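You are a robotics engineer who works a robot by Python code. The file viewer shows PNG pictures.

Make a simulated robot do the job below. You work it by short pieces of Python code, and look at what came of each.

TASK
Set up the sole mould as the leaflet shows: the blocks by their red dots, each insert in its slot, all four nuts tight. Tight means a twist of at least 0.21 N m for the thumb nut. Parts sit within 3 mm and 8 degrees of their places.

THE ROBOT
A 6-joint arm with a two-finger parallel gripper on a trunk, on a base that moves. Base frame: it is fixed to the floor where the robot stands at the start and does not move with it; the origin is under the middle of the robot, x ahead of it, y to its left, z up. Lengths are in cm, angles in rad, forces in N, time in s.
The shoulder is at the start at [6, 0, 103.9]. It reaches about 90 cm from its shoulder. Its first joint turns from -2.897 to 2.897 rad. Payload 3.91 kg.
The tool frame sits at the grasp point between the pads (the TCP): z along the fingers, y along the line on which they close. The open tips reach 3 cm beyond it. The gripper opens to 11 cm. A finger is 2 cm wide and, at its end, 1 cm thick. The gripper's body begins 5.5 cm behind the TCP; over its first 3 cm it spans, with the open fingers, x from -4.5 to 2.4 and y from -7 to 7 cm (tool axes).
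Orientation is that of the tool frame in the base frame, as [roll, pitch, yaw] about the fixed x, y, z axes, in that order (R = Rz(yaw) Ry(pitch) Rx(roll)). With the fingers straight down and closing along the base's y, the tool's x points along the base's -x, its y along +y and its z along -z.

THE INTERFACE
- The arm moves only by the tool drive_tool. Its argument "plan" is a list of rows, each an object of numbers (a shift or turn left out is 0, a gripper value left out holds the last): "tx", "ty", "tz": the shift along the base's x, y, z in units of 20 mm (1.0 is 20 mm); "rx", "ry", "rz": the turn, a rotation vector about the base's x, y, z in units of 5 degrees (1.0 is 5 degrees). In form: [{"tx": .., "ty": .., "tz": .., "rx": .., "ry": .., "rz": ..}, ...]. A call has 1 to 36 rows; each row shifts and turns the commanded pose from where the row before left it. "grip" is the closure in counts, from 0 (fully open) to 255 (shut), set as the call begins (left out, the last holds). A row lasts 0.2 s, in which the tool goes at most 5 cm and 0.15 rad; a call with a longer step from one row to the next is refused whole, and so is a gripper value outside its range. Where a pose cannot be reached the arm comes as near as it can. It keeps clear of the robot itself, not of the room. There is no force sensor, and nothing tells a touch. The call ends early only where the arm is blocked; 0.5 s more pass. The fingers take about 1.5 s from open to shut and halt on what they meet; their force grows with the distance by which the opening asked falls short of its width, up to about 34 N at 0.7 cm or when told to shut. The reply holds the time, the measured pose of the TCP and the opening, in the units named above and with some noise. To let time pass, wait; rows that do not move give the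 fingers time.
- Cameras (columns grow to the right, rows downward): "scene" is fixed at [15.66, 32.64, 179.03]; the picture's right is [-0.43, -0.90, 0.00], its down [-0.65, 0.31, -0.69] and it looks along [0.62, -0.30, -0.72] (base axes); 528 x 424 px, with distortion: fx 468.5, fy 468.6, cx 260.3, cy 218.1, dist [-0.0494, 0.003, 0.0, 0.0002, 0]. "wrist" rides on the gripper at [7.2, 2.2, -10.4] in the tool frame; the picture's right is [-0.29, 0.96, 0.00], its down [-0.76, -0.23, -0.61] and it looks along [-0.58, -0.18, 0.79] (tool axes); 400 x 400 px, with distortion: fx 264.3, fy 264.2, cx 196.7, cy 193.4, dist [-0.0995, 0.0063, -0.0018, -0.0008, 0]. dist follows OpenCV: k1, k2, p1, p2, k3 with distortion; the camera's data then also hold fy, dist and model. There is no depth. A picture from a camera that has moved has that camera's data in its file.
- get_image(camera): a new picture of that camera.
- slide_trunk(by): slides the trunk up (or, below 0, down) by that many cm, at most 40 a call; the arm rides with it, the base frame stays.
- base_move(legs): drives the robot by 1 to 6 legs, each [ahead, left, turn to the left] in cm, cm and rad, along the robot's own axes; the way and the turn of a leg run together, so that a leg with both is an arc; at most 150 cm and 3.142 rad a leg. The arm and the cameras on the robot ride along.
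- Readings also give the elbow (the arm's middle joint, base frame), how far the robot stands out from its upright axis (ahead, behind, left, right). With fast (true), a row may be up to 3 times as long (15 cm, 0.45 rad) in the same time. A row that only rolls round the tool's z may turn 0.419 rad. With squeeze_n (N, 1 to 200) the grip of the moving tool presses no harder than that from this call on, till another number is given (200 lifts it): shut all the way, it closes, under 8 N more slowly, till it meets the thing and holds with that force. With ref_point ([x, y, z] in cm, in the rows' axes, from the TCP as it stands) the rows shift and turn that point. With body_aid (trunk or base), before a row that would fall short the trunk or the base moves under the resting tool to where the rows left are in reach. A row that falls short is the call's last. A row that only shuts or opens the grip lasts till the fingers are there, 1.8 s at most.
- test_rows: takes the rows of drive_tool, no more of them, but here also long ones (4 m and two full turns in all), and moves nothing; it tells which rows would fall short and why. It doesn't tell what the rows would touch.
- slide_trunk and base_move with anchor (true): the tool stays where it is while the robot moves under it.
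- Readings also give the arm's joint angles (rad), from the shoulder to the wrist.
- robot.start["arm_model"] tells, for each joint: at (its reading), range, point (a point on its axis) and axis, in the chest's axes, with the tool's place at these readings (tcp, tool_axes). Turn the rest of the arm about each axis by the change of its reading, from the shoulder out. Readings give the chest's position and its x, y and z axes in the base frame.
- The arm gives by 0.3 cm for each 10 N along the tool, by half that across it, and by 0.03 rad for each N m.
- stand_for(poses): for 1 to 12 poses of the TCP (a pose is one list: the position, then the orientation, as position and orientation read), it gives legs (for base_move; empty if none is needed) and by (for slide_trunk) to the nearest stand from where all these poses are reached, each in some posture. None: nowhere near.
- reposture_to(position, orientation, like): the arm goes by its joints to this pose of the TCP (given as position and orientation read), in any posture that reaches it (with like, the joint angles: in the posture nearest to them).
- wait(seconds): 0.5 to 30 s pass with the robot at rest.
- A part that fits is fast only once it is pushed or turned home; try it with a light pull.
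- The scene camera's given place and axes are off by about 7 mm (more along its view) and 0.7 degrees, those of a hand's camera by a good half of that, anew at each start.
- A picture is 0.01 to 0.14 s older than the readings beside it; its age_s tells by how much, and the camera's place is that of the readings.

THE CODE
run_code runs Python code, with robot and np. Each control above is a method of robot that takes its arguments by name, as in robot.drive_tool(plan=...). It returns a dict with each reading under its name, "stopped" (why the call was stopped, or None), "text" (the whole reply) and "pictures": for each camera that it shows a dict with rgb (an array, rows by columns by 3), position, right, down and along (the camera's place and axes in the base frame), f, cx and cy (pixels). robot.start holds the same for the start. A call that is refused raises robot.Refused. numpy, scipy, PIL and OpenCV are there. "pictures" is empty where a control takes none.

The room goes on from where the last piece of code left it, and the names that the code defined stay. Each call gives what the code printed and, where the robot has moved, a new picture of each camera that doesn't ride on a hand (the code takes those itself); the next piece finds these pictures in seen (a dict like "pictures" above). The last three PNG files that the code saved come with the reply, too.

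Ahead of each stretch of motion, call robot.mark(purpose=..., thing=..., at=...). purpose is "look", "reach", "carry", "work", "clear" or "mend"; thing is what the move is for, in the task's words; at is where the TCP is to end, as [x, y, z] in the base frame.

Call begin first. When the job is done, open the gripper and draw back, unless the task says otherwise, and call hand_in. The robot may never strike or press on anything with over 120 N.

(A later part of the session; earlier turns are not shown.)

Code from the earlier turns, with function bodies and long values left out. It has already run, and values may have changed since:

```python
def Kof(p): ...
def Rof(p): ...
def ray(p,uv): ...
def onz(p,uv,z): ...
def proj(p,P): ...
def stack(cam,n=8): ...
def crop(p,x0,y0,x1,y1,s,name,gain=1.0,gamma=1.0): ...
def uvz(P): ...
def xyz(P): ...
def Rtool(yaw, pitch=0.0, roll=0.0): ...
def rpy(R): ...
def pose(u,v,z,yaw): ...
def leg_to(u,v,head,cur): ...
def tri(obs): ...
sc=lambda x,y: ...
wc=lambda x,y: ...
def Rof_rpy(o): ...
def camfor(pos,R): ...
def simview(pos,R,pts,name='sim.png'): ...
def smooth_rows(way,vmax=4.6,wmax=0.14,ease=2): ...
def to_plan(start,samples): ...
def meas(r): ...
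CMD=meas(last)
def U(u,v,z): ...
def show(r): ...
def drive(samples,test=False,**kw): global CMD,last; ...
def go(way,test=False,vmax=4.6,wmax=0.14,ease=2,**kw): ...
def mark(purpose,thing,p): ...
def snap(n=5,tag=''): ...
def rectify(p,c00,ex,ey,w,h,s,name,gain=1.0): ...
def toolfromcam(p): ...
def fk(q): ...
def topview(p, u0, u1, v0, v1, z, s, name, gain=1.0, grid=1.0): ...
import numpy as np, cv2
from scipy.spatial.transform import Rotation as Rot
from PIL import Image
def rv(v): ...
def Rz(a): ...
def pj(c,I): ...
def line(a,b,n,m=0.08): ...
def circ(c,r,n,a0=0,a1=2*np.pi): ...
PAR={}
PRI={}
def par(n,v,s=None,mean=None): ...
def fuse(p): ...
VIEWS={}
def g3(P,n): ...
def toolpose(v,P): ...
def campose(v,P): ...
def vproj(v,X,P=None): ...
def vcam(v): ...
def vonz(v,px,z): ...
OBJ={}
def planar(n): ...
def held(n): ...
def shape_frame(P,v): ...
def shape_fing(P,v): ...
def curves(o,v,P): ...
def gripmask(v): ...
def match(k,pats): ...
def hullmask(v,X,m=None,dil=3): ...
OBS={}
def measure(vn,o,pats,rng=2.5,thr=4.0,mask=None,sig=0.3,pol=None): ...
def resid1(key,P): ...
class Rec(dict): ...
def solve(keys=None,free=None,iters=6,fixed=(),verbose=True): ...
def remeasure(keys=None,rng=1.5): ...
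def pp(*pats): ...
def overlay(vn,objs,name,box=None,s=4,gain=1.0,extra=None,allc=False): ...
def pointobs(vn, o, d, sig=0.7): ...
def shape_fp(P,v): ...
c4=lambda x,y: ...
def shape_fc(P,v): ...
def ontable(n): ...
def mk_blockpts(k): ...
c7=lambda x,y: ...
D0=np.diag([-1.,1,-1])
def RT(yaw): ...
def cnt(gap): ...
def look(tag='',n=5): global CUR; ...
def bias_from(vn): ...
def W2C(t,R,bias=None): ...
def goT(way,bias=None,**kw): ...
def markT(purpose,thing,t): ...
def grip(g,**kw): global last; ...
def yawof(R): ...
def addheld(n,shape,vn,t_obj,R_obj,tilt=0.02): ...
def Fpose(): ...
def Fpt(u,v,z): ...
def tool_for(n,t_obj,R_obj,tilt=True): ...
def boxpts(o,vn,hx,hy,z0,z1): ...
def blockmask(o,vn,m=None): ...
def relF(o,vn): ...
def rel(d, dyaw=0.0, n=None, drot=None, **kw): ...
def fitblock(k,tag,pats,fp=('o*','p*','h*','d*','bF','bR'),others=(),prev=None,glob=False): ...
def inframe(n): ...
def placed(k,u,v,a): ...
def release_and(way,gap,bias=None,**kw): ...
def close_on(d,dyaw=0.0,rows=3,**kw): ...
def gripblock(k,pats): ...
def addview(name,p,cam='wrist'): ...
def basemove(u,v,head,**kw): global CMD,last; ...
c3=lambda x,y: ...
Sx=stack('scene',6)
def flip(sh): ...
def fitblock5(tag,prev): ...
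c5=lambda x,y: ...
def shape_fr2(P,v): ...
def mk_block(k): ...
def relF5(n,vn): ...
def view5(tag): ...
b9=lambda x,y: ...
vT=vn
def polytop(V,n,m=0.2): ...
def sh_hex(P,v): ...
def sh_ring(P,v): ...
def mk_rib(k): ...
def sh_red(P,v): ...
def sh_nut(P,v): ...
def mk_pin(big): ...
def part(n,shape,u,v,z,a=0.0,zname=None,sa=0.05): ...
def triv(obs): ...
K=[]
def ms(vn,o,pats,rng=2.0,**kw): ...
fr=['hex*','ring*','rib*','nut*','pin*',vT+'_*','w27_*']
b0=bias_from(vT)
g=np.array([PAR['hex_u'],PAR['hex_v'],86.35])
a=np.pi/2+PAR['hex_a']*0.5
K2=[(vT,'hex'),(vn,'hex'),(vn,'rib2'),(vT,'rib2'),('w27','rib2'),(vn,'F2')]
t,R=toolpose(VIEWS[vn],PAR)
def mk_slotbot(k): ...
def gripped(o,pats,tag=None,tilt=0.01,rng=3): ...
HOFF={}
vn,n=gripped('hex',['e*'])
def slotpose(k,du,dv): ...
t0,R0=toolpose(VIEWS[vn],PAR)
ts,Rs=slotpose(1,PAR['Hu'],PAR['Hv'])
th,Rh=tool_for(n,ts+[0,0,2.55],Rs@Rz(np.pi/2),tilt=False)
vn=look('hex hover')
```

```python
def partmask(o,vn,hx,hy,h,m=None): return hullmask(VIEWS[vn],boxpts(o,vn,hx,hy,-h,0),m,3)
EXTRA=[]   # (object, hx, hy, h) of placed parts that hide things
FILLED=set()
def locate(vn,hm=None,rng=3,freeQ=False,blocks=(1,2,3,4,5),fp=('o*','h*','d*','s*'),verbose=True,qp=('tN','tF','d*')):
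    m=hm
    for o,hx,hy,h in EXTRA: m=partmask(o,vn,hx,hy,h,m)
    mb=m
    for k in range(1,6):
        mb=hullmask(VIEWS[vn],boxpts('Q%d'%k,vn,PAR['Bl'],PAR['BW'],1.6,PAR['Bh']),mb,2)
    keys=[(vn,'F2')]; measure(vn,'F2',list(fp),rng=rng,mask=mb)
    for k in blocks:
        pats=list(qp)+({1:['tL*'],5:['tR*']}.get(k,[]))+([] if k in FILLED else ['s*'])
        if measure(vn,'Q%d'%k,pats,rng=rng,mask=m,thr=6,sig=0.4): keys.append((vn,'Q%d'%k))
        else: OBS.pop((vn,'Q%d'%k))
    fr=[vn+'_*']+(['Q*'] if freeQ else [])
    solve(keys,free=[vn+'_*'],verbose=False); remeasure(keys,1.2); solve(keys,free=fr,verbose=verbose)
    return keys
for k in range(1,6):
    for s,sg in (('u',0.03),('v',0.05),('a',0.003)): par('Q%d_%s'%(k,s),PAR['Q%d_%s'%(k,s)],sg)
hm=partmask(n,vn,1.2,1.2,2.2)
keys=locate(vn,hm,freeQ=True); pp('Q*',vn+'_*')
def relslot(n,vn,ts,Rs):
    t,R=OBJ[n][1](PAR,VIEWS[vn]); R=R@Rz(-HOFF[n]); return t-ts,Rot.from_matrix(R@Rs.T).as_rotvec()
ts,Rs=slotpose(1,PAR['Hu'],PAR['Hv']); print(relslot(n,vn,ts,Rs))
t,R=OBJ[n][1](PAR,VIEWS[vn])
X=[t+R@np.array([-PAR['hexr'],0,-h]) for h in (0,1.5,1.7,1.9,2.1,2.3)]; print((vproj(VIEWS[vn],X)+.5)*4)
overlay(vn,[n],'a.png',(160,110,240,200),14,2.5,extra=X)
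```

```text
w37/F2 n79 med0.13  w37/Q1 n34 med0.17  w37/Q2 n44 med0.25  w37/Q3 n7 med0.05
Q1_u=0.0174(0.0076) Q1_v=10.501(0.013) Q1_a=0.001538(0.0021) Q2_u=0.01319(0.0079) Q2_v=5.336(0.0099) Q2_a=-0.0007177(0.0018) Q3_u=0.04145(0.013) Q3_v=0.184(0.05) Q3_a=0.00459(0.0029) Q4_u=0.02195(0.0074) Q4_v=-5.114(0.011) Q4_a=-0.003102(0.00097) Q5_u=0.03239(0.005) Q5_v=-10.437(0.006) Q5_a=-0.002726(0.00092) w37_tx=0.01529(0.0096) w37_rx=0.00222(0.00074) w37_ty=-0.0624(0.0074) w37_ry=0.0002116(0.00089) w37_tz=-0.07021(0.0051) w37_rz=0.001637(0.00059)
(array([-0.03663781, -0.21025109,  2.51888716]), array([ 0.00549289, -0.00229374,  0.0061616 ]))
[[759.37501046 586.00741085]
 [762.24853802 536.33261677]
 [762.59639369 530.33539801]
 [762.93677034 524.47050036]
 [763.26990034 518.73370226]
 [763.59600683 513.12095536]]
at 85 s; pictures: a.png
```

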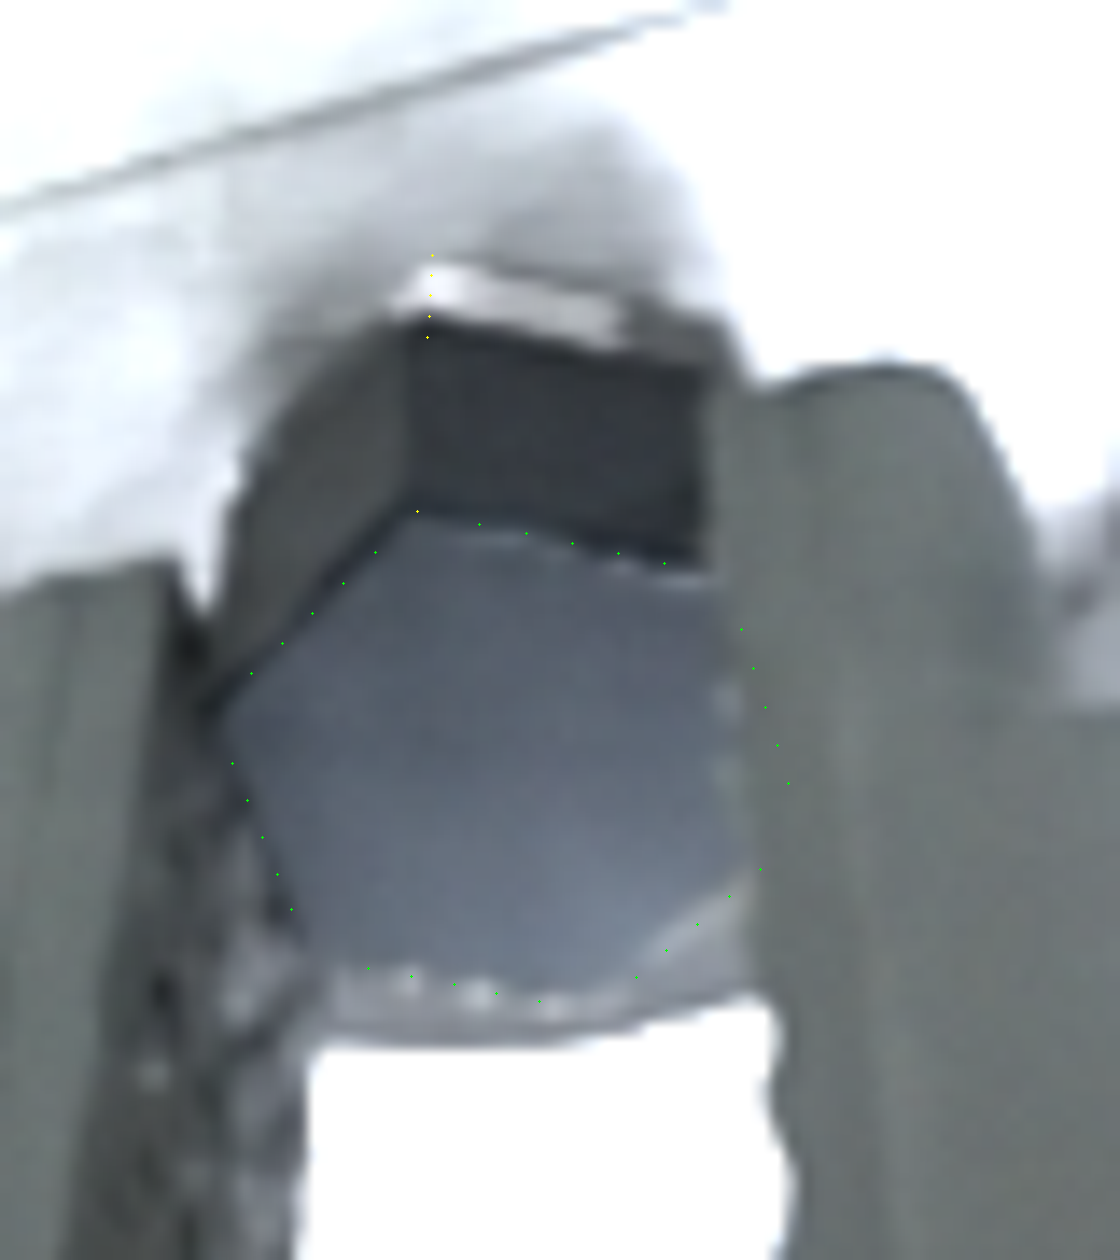

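```python
r=rel([(0.05,0.19,-0.45,2),(0,0,-0.15,1),(0,0,-1.25,5)],dyaw=-0.005)
def check(n,ts,Rs,hx,hy,h,tag,**kw):
    vn=look(tag); keys=locate(vn,partmask(n,vn,hx,hy,h),**kw)
    a,b=relslot(n,vn,ts,Rs); print('rel slot',a.round(3),b.round(4),'vis-cmd',bias_from(vn)[0].round(3)); return vn,a,b
print('before',bias_from(vn)[0].round(3))
vn,a,b=check(n,ts,Rs,1.2,1.2,1.8,'hex in')
overlay(vn,[n],'a.png',(130,90,270,220),8,1.6)
```

```text
t 87.1 uvz [ 71.78 -34.29  89.11] err [ 0.05 -0.09  0.11] rot err [-0.002   0.0004 -0.0019] gap 1.94 q [-0.723, 0.585, 0.0, 1.791, -0.002, 0.764, -0.84] stopped None
before [-0.008 -0.159 -0.051]
w38/F2 n17 med0.25  w38/Q1 n35 med0.12  w38/Q2 n48 med0.24  w38/Q3 n3 med0.06
rel slot [0.06  0.052 0.847] [ 0.0042 -0.0008 -0.0033] vis-cmd [ 0.043 -0.084  0.127]
at 87 s; pictures: scene, a.png
```

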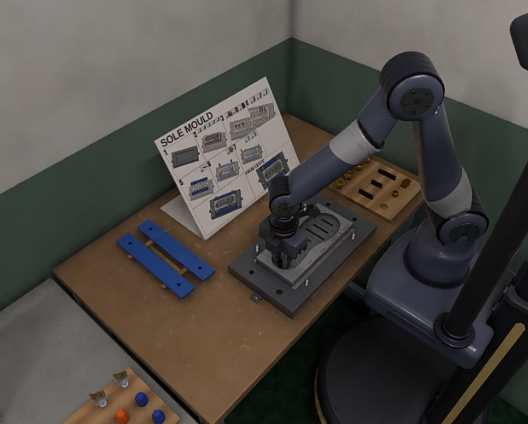

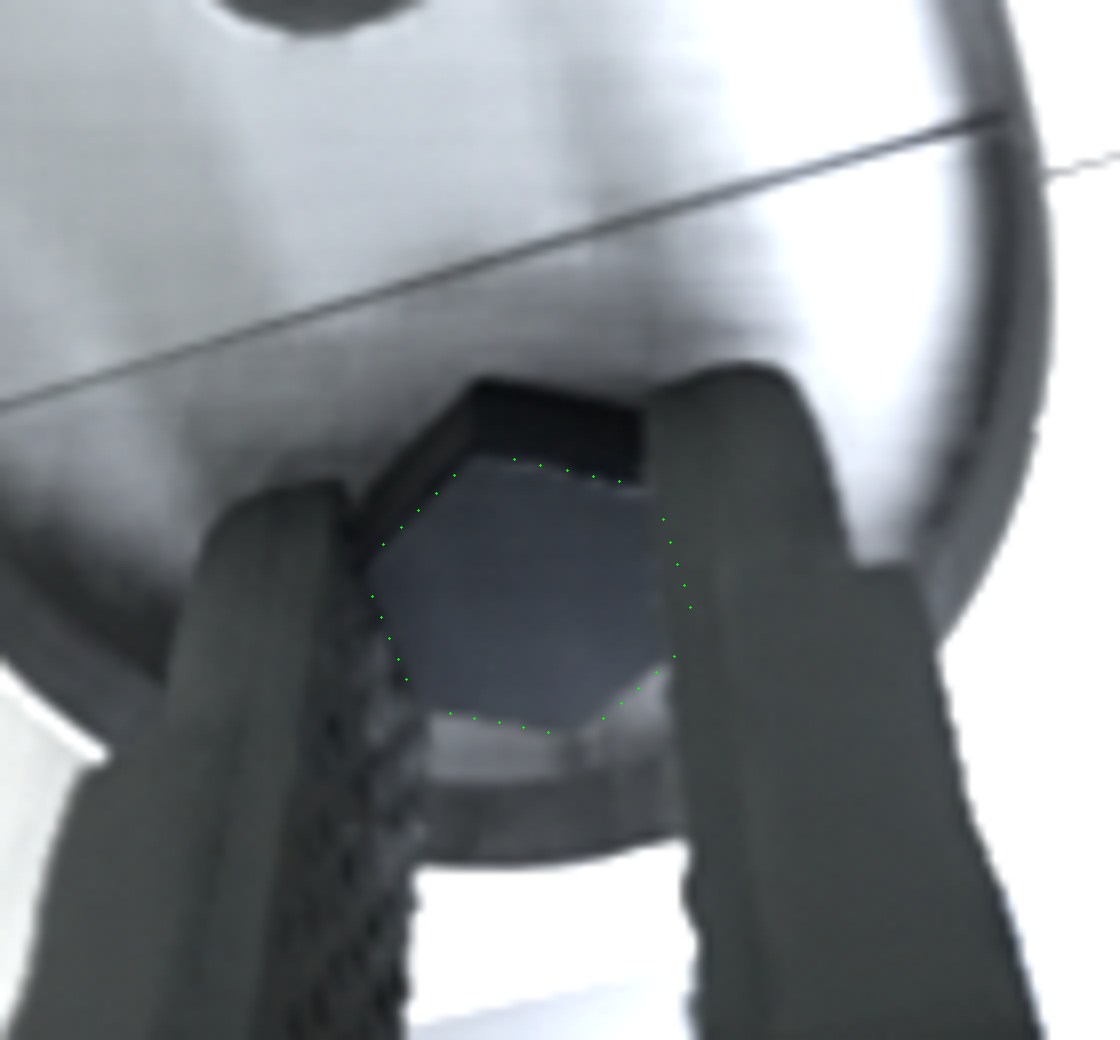

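```python
markT('work','hexagon insert',toolpose(VIEWS[vn],PAR)[0])
r=rel([(0,0,-0.42,2)])
vn,a,b=check(n,ts,Rs,1.2,1.2,1.8,'hex pressed',verbose=False)
i1=overlay(vn,[n],None,(140,100,260,200),6,1.6)
r=rel([(0,0,0.82,3)])
vn,a,b=check(n,ts,Rs,1.2,1.2,1.8,'hex pulled',verbose=False)
i2=overlay(vn,[n],None,(140,100,260,200),6,1.6)
Image.fromarray(np.hstack([i1,i2])).save('a.png')
```

```text
t 87.7 uvz [ 71.78 -34.28  89.1 ] err [ 0.04 -0.07  0.52] rot err [-0.004   0.0004  0.0001] gap 1.94 q [-0.724, 0.588, 0.0, 1.787, -0.005, 0.766, -0.836] stopped None
rel slot [0.1   0.09  0.771] [ 0.0038 -0.002  -0.0021] vis-cmd [ 0.08  -0.045  0.471]
t 88.8 uvz [ 71.73 -34.34  89.29] err [-0.01 -0.14 -0.11] rot err [-0.     -0.0046 -0.0019] gap 1.94 q [-0.723, 0.579, 0.0, 1.792, -0.005, 0.766, -0.836] stopped None
rel slot [0.114 0.071 1.015] [ 0.0045 -0.0041 -0.0038] vis-cmd [ 0.089 -0.066 -0.105]
at 89 s; pictures: scene, a.png
```

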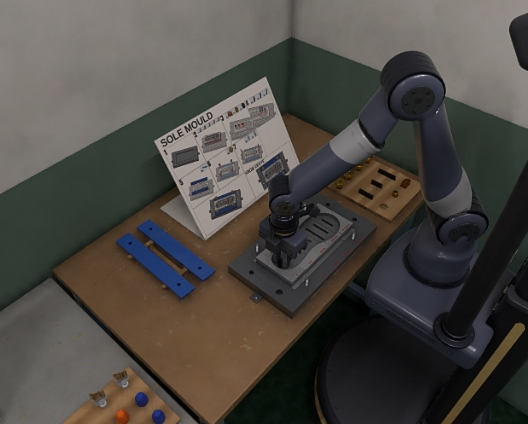

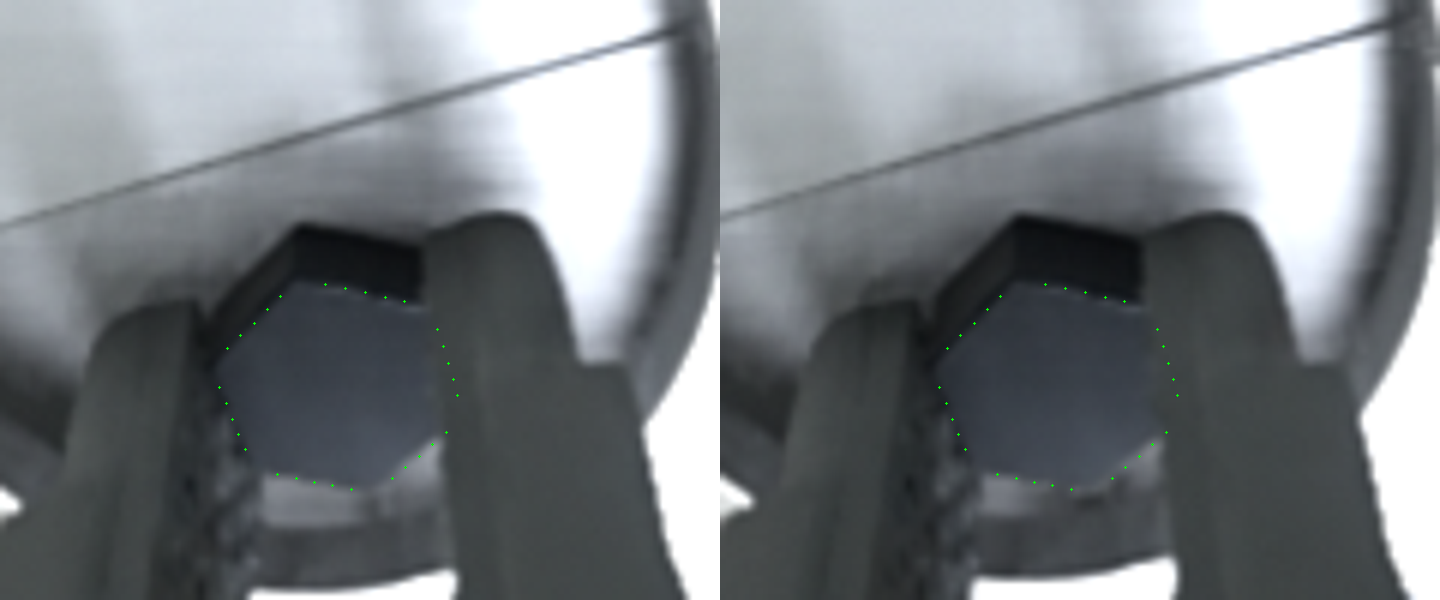

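```python
r=rel([(-0.08,-0.04,-0.32,2)])
markT('clear','hexagon insert',toolpose(VIEWS[vn],PAR)[0]+[0,0,5])
r=drive([CMD],grip=cnt(3.0))
FILLED.add(1)
vq=look('hex released'); t0,R0=toolpose(VIEWS[vq],PAR)
tsl,_=slotpose(1,PAR['Hu'],PAR['Hv']); part('hexP',sh_hex,tsl[0],tsl[1],tsl[2]+0.83); par('hexP_z',tsl[2]+0.83,0.03); EXTRA.append(('hexP',1.2,1.2,0.9))
locate(vq,verbose=False); measure(vq,'hexP',['e*'],rng=2); solve([(vq,'hexP')],free=['hexP*']); print('hex off slot',np.array([PAR['hexP_u'],PAR['hexP_v'],PAR['hexP_z']])-tsl,PAR['hexP_a'])
overlay(vq,['hexP'],'b.png',(130,90,270,220),5,1.6)
t0,R0=toolpose(VIEWS[vq],PAR)
g=np.array([PAR['ring_u'],PAR['ring_v'],84.33+2.35]); a=np.pi/2
BIAS=[np.array([0.03,0.08,-0.08]),rv([0.0,0.001,-0.003])]
markT('reach','brass bush insert',g)
goT([(t0+[0,0,3],R0),(t0+[-0.5,-3,5],R0),(g+[0,3,6.5],RT(a)),(g+[0,0,3.5],RT(a)),(g,RT(a))],vmax=4.4)
vn=look('ring at grasp')
def atgrasp(o,vn,pats,refs=(),rng=4):
    keys=[(vn,o)]; measure(vn,o,pats,rng=rng)
    for q in refs:
        if measure(vn,q,['e*'],rng=3): keys.append((vn,q))
        else: OBS.pop((vn,q))
    solve(keys,free=[vn+'_*'],verbose=False); remeasure(keys,1.2); solve(keys,free=[vn+'_*'])
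    t,R=toolpose(VIEWS[vn],PAR); to,Ro=OBJ[o][1](PAR,None); print('tool-part',(t-to).round(3),'yaw',round(yawof(R),4),'part yaw',round(np.arctan2(Ro[1,0],Ro[0,0]),4),'vis-cmd',bias_from(vn)[0].round(3)); return t-to,R
d,R=atgrasp('ring',vn,['e*'],['rib3'])
overlay(vn,['ring','rib3','red'],'a.png',s=4,gain=1.2)
```

```text
t 89.3 uvz [ 71.66 -34.18  89.09] err [0.   0.06 0.01] rot err [-0.     -0.0046 -0.0019] gap 1.94 q [-0.724, 0.583, 0.0, 1.792, -0.005, 0.761, -0.836] stopped None
t 89.8 uvz [ 71.72 -34.32  89.14] err [ 0.06 -0.07  0.06] rot err [-0.002   0.0004 -0.0029] gap 2.93 q [-0.723, 0.585, 0.0, 1.792, -0.003, 0.763, -0.836] stopped None
w41/hexP n30 med0.34
hex off slot [0.04399616 0.07062099 0.82851725] 0.0007082595194530465
t 93.9 uvz [ 64.6  -78.79  86.65] err [-0.08  0.06 -0.11] rot err [-0.001  -0.0046 -0.0052] gap 3.07 q [0.716, 0.48, 0.0, 2.126, 0.005, 0.531, -2.285] stopped None
w42/ring n38 med0.25  w42/rib3 n29 med0.12
tool-part [-0.014 -0.112  2.35 ] yaw 1.5691 part yaw 0.0 vis-cmd [ 0.016 -0.032 -0.073]
at 94 s; pictures: scene, b.png, a.png
```

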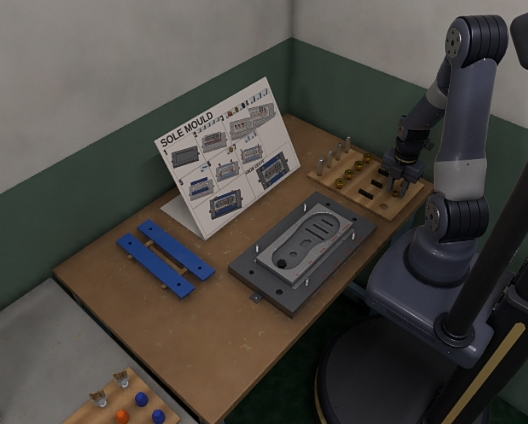

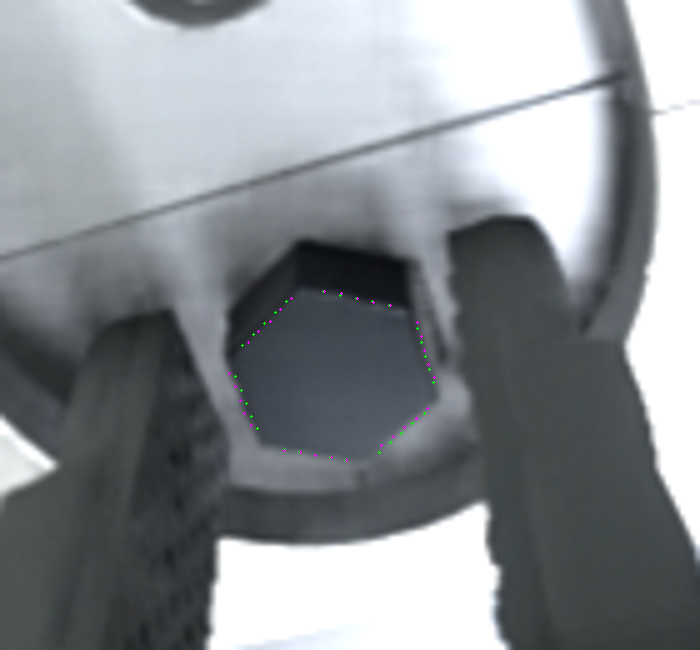

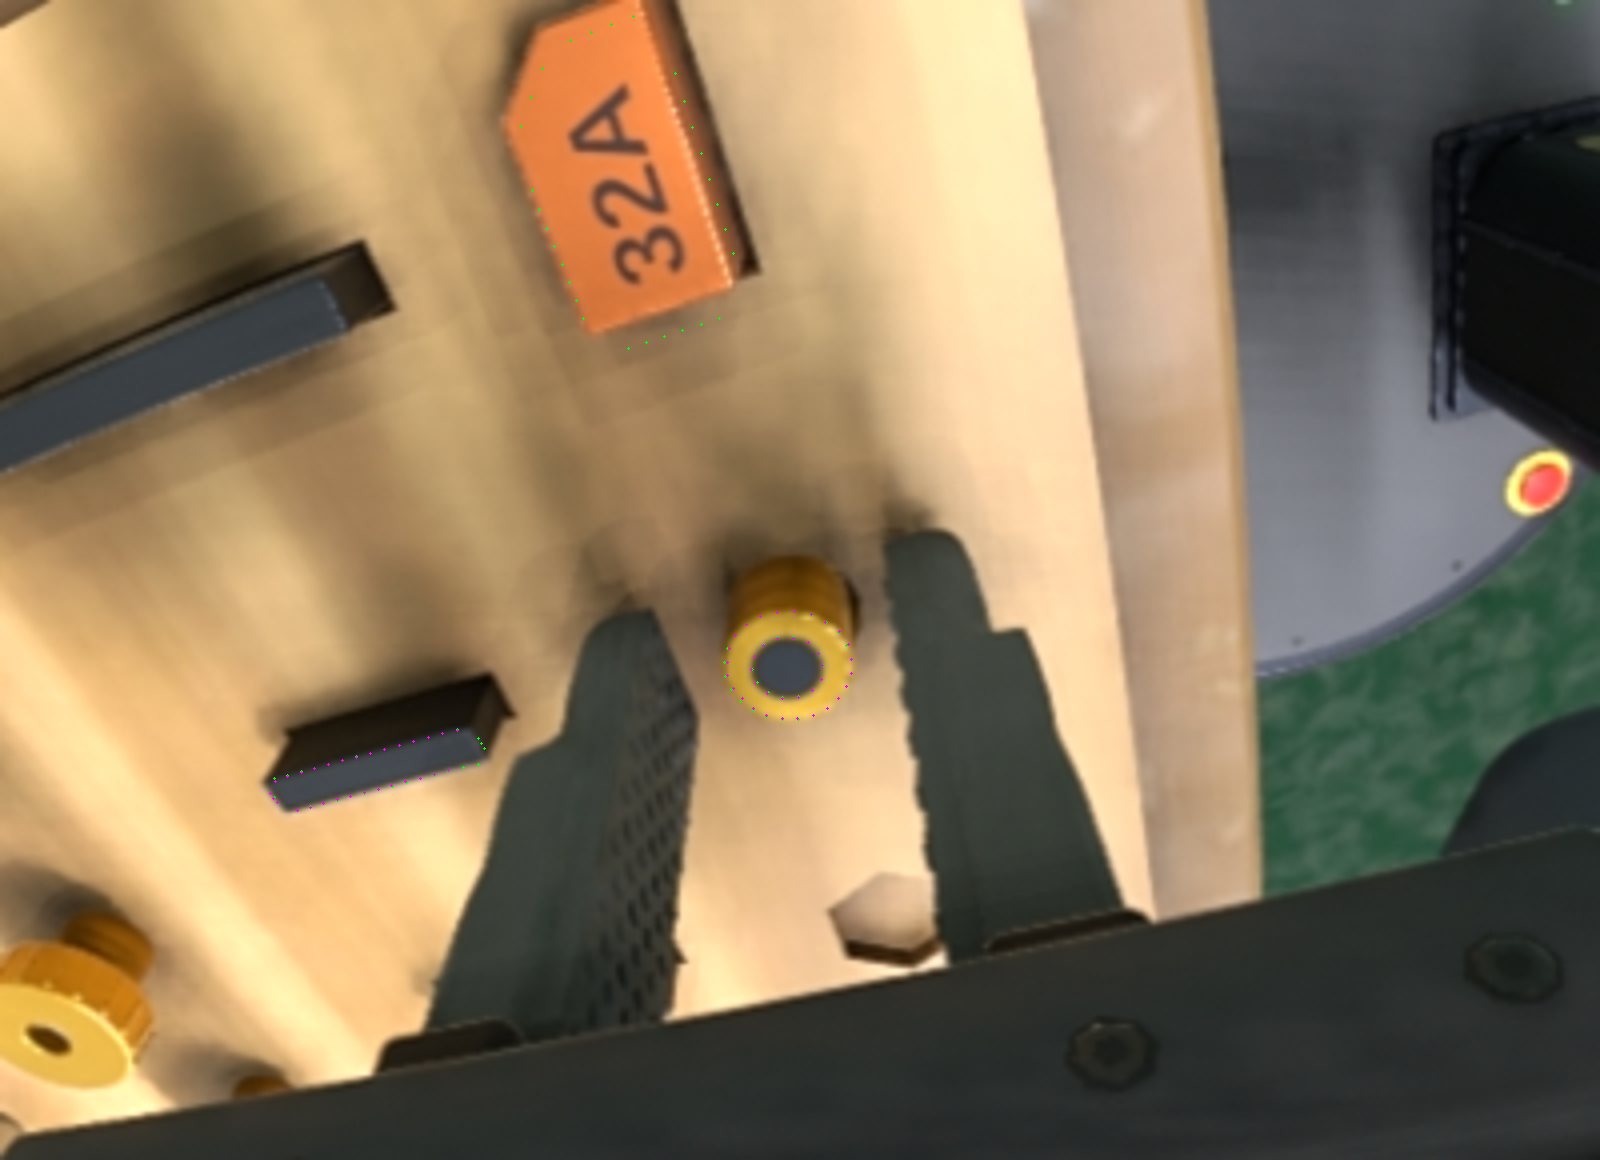

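```python
par('red_v',-85.1); par('red_u',64.7); par('red_z',84.32,0.03)
measure(vn,'red',['e*'],rng=3); solve([(vn,'red')],free=['red*'],verbose=False); remeasure([(vn,'red')],1.5); solve([(vn,'red')],free=['red*']); pp('red*')
measure(vn,'rib1',['e*'],rng=2); solve([(vn,'rib1'),(vT,'rib1')],free=['rib1*']); pp('rib1*')
r=close_on([0,0.08,0.0])
vn,n=gripped('ring',['e*'])
t0,R0=toolpose(VIEWS[vn],PAR)
ts,Rs=slotpose(2,PAR['Cu'],PAR['Cv'])
BIAS=[np.array([0.02,-0.12,-0.05]),rv([0.002,0.0,-0.001])]
th,Rh=tool_for(n,ts+[0,0,2.1],RT(np.pi/2)@D0,tilt=False); Rh=RT(np.pi/2); th=ts+[0,0,2.1]-Rh@g3(PAR,n+'_t')
markT('carry','brass bush insert',th-[0,0,1.25])
goT([(t0+[0,0,3],R0),(t0+[0.5,2,6.8],R0),(th+[0,-3,3.0],Rh),(th+[0,0,2],Rh),(th,Rh)],vmax=4.2)
vn,a,b=check(n,ts,Rs,0.9,0.9,1.8,'ring hover')
overlay(vn,[n,'Q2','Q3','F2'],'a.png',s=3)
```

```text
w42/red n25 med0.10
reda=0.8675(0.0043) redb=1.474(0.13) redc=0.716(0.27) red_u=64.709(0.0069) red_v=-85.046(0.13) red_a=0.01253(0.006) red_z=84.320(0.03)
w42/rib1 n24 med0.12  w34/rib1 n26 med0.13
rib1a=2.944(0.0082) rib1_u=71.070(0.0081) rib1_v=-84.805(0.0027) rib1_a=-0.00229(0.0019)
t 95.1 uvz [ 64.61 -78.79  86.63] err [-0.07 -0.02 -0.13] rot err [-0.001  -0.0046 -0.0052] gap 1.63 q [0.716, 0.482, 0.0, 2.124, 0.005, 0.531, -2.285] stopped None
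w43/Hringw43 n17 med0.16
Hringw43 in hand [-0.144 -0.014  2.359] [0.0033 0.     0.0019] off 1.5707963267948966
t 99.0 uvz [ 71.99 -38.95  90.4 ] err [ 0.3   0.01 -0.07] rot err [ 0.001  -0.0056 -0.0032] gap 1.63 q [-0.623, 0.501, 0.0, 1.876, -0.005, 0.761, -0.935] stopped None
w44/F2 n57 med0.15  w44/Q1 n16 med0.31  w44/Q2 n36 med0.31  w44/Q3 n62 med0.28  w44/Q4 n4 med0.62
rel slot [0.311 0.144 2.105] [-0.0002 -0.0011  0.0027] vis-cmd [ 0.321  0.024 -0.045]
at 99 s; pictures: scene, a.png
```

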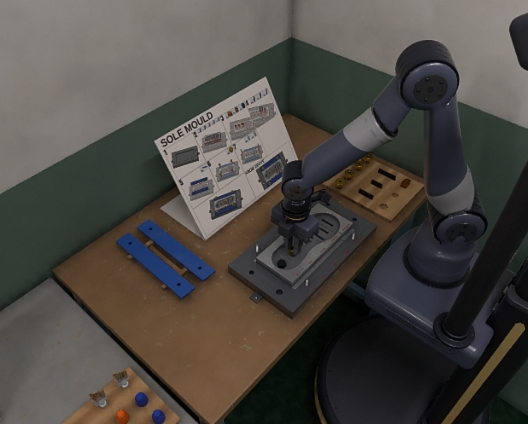

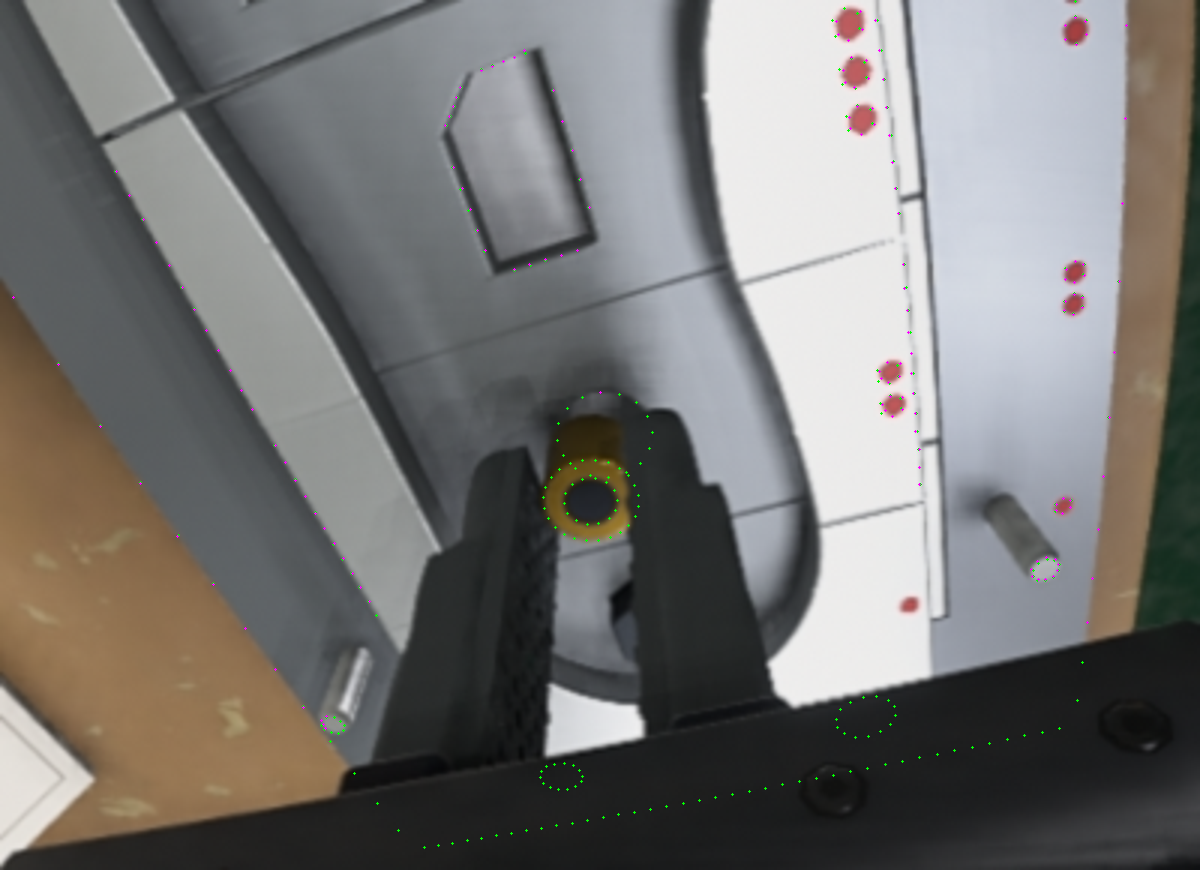

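```python
ts,Rs=slotpose(2,0,0); a,b=relslot(n,vn,ts,Rs); print(a)
def insert(n,ts,Rs,a,b,hx,hy,H,depth,tol,tag,press=0.18,yawfix=True,maxit=3,**kw):
    """a,b: offset of the part's top from the slot mouth's centre. Lines up over the mouth, then goes home."""
    for it in range(maxit):
        dy=-b[2] if yawfix else 0
        if max(abs(a[0]),abs(a[1]))<tol: break
        dz=min(0,(H+0.17)-a[2])
        rel([(-a[0]*0.9,-a[1]*0.9,dz,2)],dyaw=dy)
        vn,a,b=check(n,ts,Rs,hx,hy,H,tag+' mouth',verbose=False,**kw)
    else:
        if max(abs(a[0]),abs(a[1]))>=tol: print('not lined up'); return CUR,a,b
    dy=-b[2] if yawfix else 0
    drop=a[2]-(H-depth)+press; d1=max(0,min(a[2]-H-0.1,0.3))
    rel([(-a[0]*0.7,-a[1]*0.7,-d1,1),(0,0,-(drop-d1),max(3,int(np.ceil((drop-d1)/0.35))))],dyaw=dy)
    return check(n,ts,Rs,hx,hy,H,tag+' in',verbose=False,**kw)
vn,a,b=insert(n,ts,Rs,a,b,0.9,0.9,1.72,0.86,0.08,'ring',yawfix=False)
overlay(vn,[n],'a.png',(130,90,270,220),6,1.6)
```

```text
[0.27338524 0.16090469 2.10476593]
t 99.8 uvz [ 71.4  -39.12  90.18] err [-0.04 -0.02 -0.08] rot err [ 0.001  -0.0056 -0.0032] gap 1.63 q [-0.627, 0.497, 0.0, 1.894, -0.007, 0.745, -0.934] stopped None
rel slot [-0.176 -0.044  1.867] [ 0.0005 -0.0019  0.0034] vis-cmd [ 0.116 -0.038 -0.068]
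t 100.6 uvz [ 71.62 -39.04  90.1 ] err [ 0.02  0.02 -0.16] rot err [ 0.001  -0.0056 -0.0032] gap 1.63 q [-0.625, 0.503, 0.0, 1.888, -0.007, 0.747, -0.934] stopped None
rel slot [-0.014  0.043  1.831] [ 0.0003 -0.0012  0.0032] vis-cmd [ 0.12   0.01  -0.105]
t 101.8 uvz [ 71.67 -38.98  89.2 ] err [0.06 0.11 0.09] rot err [-0.     -0.0056 -0.0032] gap 1.63 q [-0.625, 0.524, 0.0, 1.895, -0.007, 0.717, -0.932] stopped None
rel slot [-0.016 -0.006  0.885] [ 0.0006 -0.0002  0.0039] vis-cmd [ 0.111 -0.01   0.101]
at 102 s; pictures: scene, a.png
```

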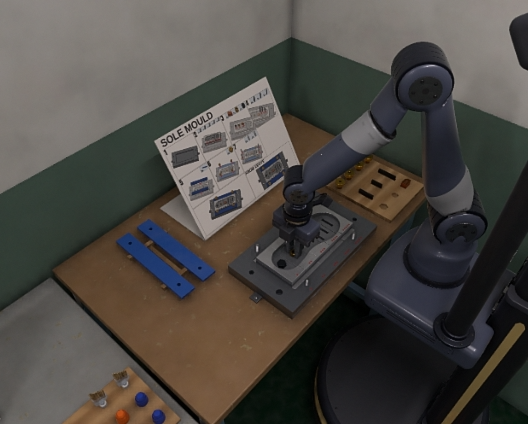

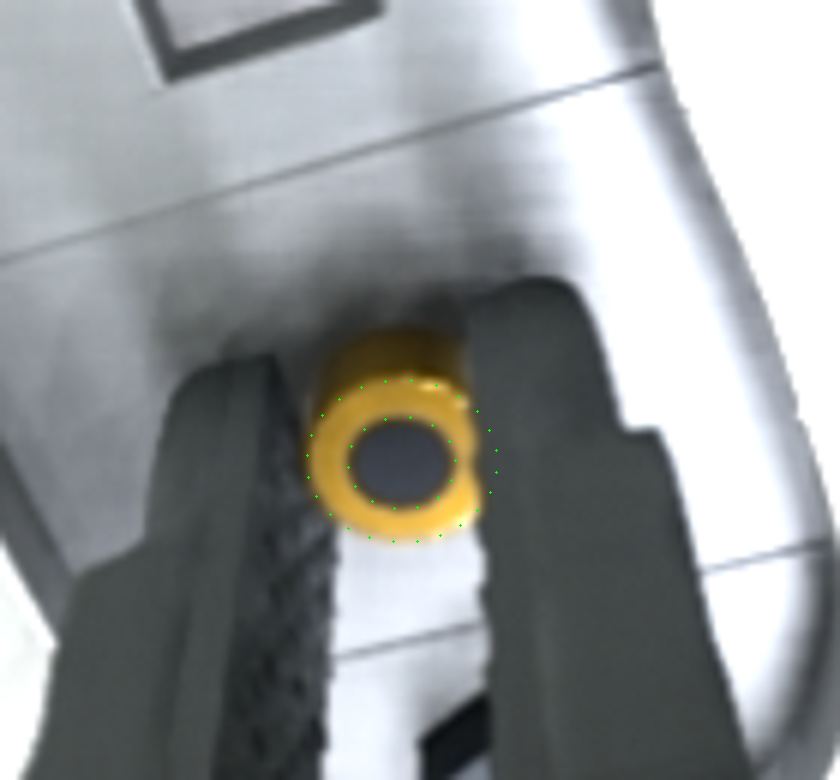

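```python
print('wall foot',vonz(VIEWS['w0'],[wc(243,2),wc(300,128),wc(340,215)],0).round(1).tolist())
markT('clear','brass bush insert',toolpose(VIEWS[vn],PAR)[0]+[0,0,5])
r=drive([CMD],grip=cnt(2.8))
FILLED.add(2); part('ringP',sh_ring,ts[0],ts[1],ts[2]+0.86,sa=1e-4); EXTRA.append(('ringP',0.9,0.9,0.9))
t0,R0=toolpose(VIEWS[vn],PAR)
g=np.array([PAR['red_u']-0.1,PAR['red_v'],84.32+2.33]); a=0.005
BIAS=[np.array([0.03,0.0,-0.08]),rv([0.0,-0.002,-0.002])]
markT('reach','orange insert',g)
way=[(t0+[0,0,3],R0),(t0+[-0.5,-3,5],R0),(g+[0,4,6.5],RT(a)),(g+[0,0,3.5],RT(a)),(g,RT(a))]
goT(way,vmax=4.4,test=True)
```

```text
wall foot [[27.9, -93.8, 0.0], [44.5, -93.7, 0.0], [57.1, -93.7, 0.0]]
t 102.6 uvz [ 71.53 -38.98  89.11] err [-0.08  0.11  0.  ] rot err [ 0.001  -0.0056 -0.0032] gap 2.84 q [-0.627, 0.527, 0.0, 1.897, -0.007, 0.714, -0.932] stopped None
17 every row is in reach
at 103 s; pictures: scene
```

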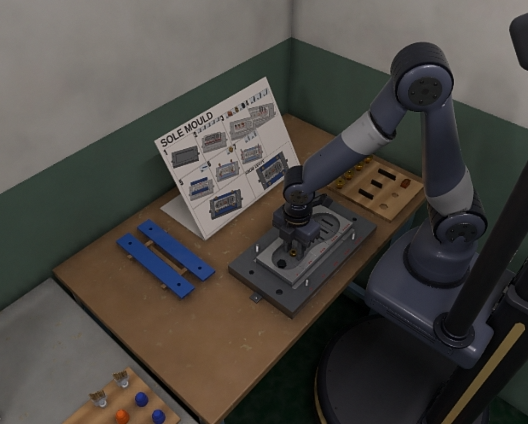

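```python
addview('Sx',Sx,'scene'); t,R=toolpose(VIEWS['w27'],PAR)
X=np.array([(x,y,z) for x in (-2.4,2.4) for y in (-7,7) for z in np.linspace(-5.5,-11,8)])@R.T+t
overlay('Sx',[],'a.png',(300,30,380,140),12,2.4,extra=X)
```

```text
at 103 s; pictures: a.png
```

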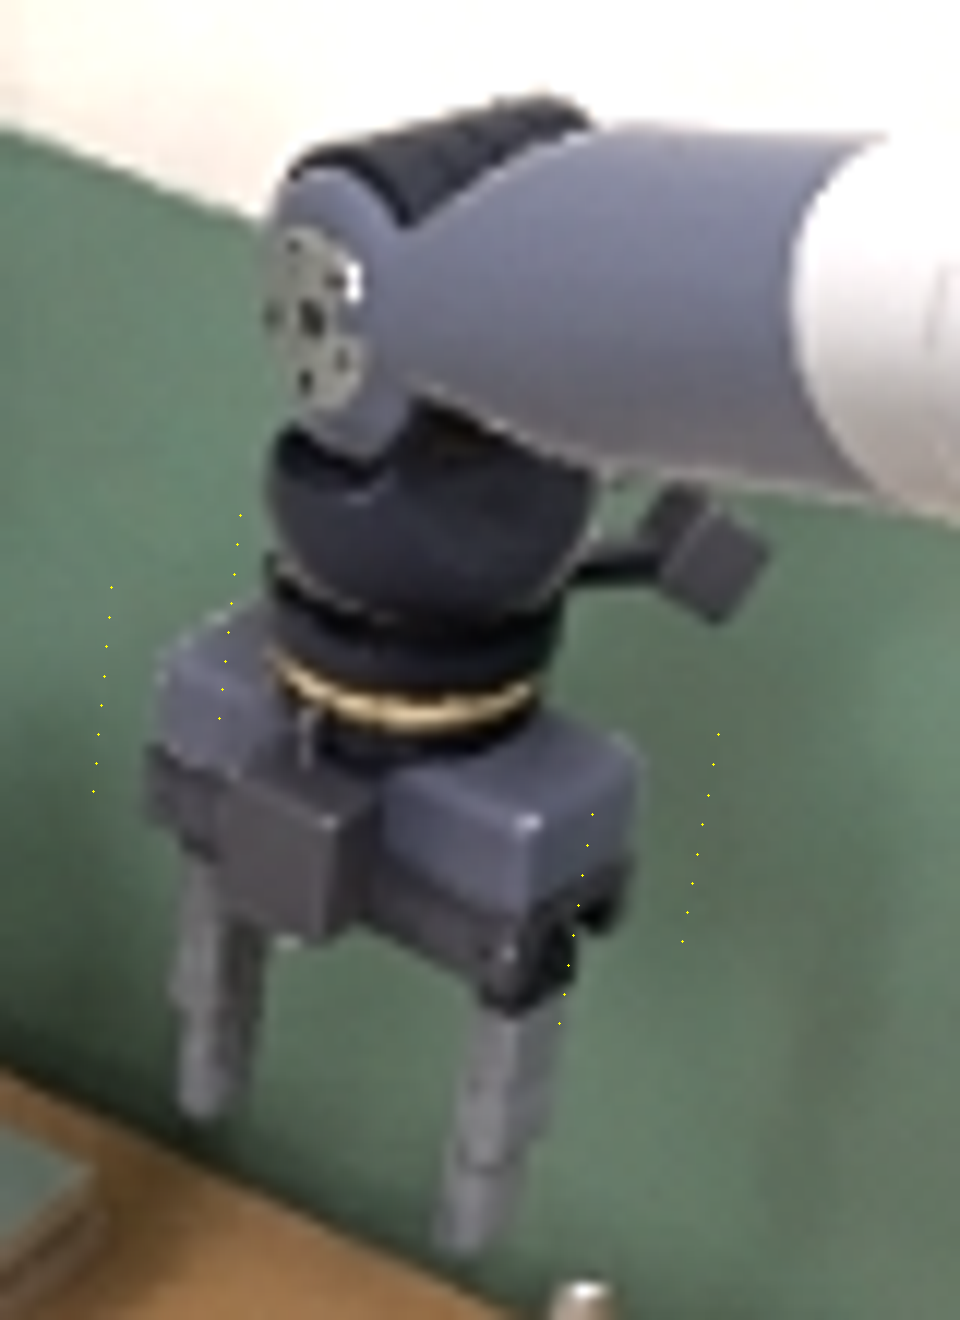

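```python
smp=smooth_rows([CMD]+[W2C(t,R) for t,R in way],4.4)
drive(smp[:3]); drive(smp[3:],grip=cnt(4.2)) if False else None
```

```text
t 103.7 uvz [ 70.97 -43.51  94.08] err [ 0.02  0.   -0.17] rot err [ 0.0001 -0.0053  0.0015] gap 2.84 q [-0.527, 0.346, 0.0, 1.951, -0.003, 0.84, -0.983] stopped None
at 104 s; pictures: scene
```

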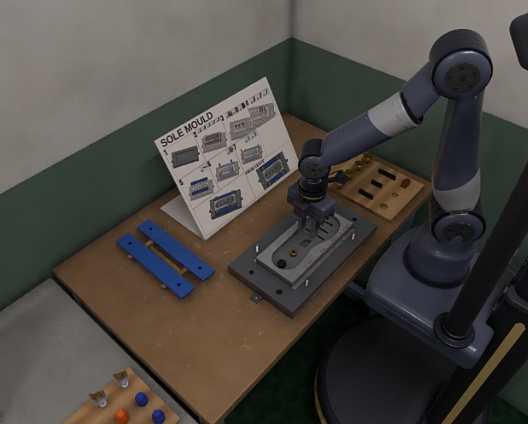

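```python
goT(way[2:],vmax=4.4,grip=cnt(4.2))
vn=look('red at grasp')
measure(vn,'red',['e*'],rng=4); measure(vn,'rib1',['e*'],rng=3)
keys=[(vn,'red'),(vn,'rib1'),('w42','red'),('w42','rib1'),(vT,'rib1')]
solve(keys,free=[vn+'_*','red*'],verbose=False); remeasure(keys[:2],1.2); solve(keys,free=[vn+'_*','red*']); pp('red*',vn+'_*')
t,R=toolpose(VIEWS[vn],PAR); print(t-OBJ['red'][1](PAR,None)[0],yawof(R),bias_from(vn)[0])
overlay(vn,['red','rib1'],'a.png',s=3,gain=1.2)
```

```text
t 107.8 uvz [ 64.42 -85.16  86.64] err [-0.16 -0.11 -0.09] rot err [-0.0016  0.002  -0.0054] gap 4.14 q [0.859, 0.552, 0.0, 1.984, -0.005, 0.606, -0.853] stopped None
w48/red n29 med0.25  w48/rib1 n11 med0.16  w42/red n25 med0.21  w42/rib1 n24 med0.12  w34/rib1 n26 med0.13
reda=0.8731(0.0038) redb=1.511(0.0086) redc=0.6971(0.019) red_u=64.708(0.0062) red_v=-84.991(0.012) red_a=0.008878(0.0056) red_z=84.326(0.024) w48_tx=0.05471(0.024) w48_rx=0.0003398(0.0016) w48_ty=0.08713(0.011) w48_ry=4.327e-05(0.0016) w48_tz=-0.04009(0.033) w48_rz=0.001036(0.0015)
[-0.16388947 -0.15456078  2.34006312] 0.003926412660496046 [-0.03548974 -0.09892608 -0.06414259]
at 108 s; pictures: scene, a.png
```

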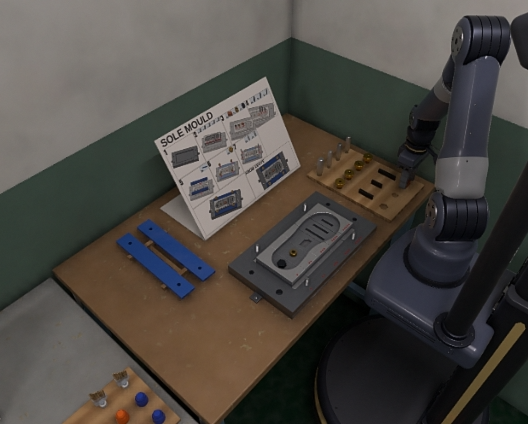

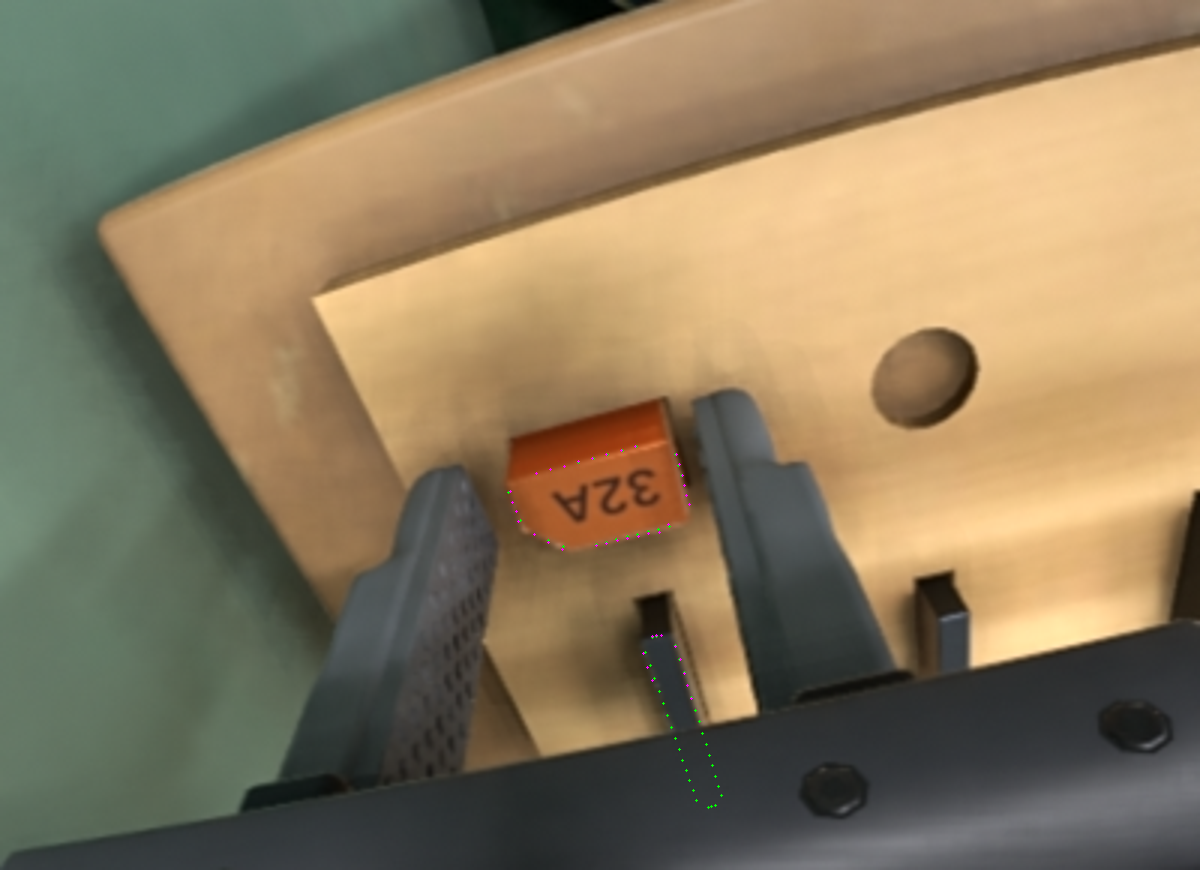

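```python
r=close_on([0.02,0.1,0.0])
vn,n=gripped('red',['e*'])
t0,R0=toolpose(VIEWS[vn],PAR)
ts,Rs=slotpose(3,0,0)
BIAS=[np.array([0.1,0.02,-0.05]),rv([-0.001,0.002,-0.003])]
th,Rh=tool_for(n,ts+[0,0,2.0],Rs,tilt=False)
markT('carry','orange insert',th-[0,0,1.15])
goT([(t0+[0,0,3],R0),(t0+[0.5,2,6.8],R0),(th+[0,-3,3.0],Rh),(th+[0,0,2],Rh),(th,Rh)],vmax=4.2)
vn,a,b=check(n,ts,Rs,0.9,1.5,1.8,'red hover')
overlay(vn,[n,'Q2','Q3','Q4','F2'],'a.png',s=4)
```

```text
t 108.5 uvz [ 64.51 -84.99  86.66] err [-0.09 -0.04 -0.07] rot err [-0.0016  0.002  -0.0054] gap 2.93 q [0.853, 0.552, 0.0, 1.986, -0.005, 0.604, -0.848] stopped None
w49/Hredw49 n16 med0.20
Hredw49 in hand [-0.065  0.017  2.315] [ 0.001  -0.0104  0.0092] off -0.0
t 112.4 uvz [ 71.51 -43.93  90.34] err [-0.11  0.2   0.01] rot err [-0.0056 -0.003  -0.0026] gap 2.91 q [-0.508, 0.449, 0.0, 1.976, -0.01, 0.714, 0.527] stopped None
w50/F2 n42 med0.13  w50/Q1 n10 med0.20  w50/Q2 n29 med0.39  w50/Q3 n37 med0.54  w50/Q4 n69 med0.24  w50/Q5 n50 med0.49
rel slot [-0.089  0.178  1.933] [-0.0049 -0.0137 -0.0004] vis-cmd [ 0.003  0.212 -0.117]
at 112 s; pictures: scene, a.png
```

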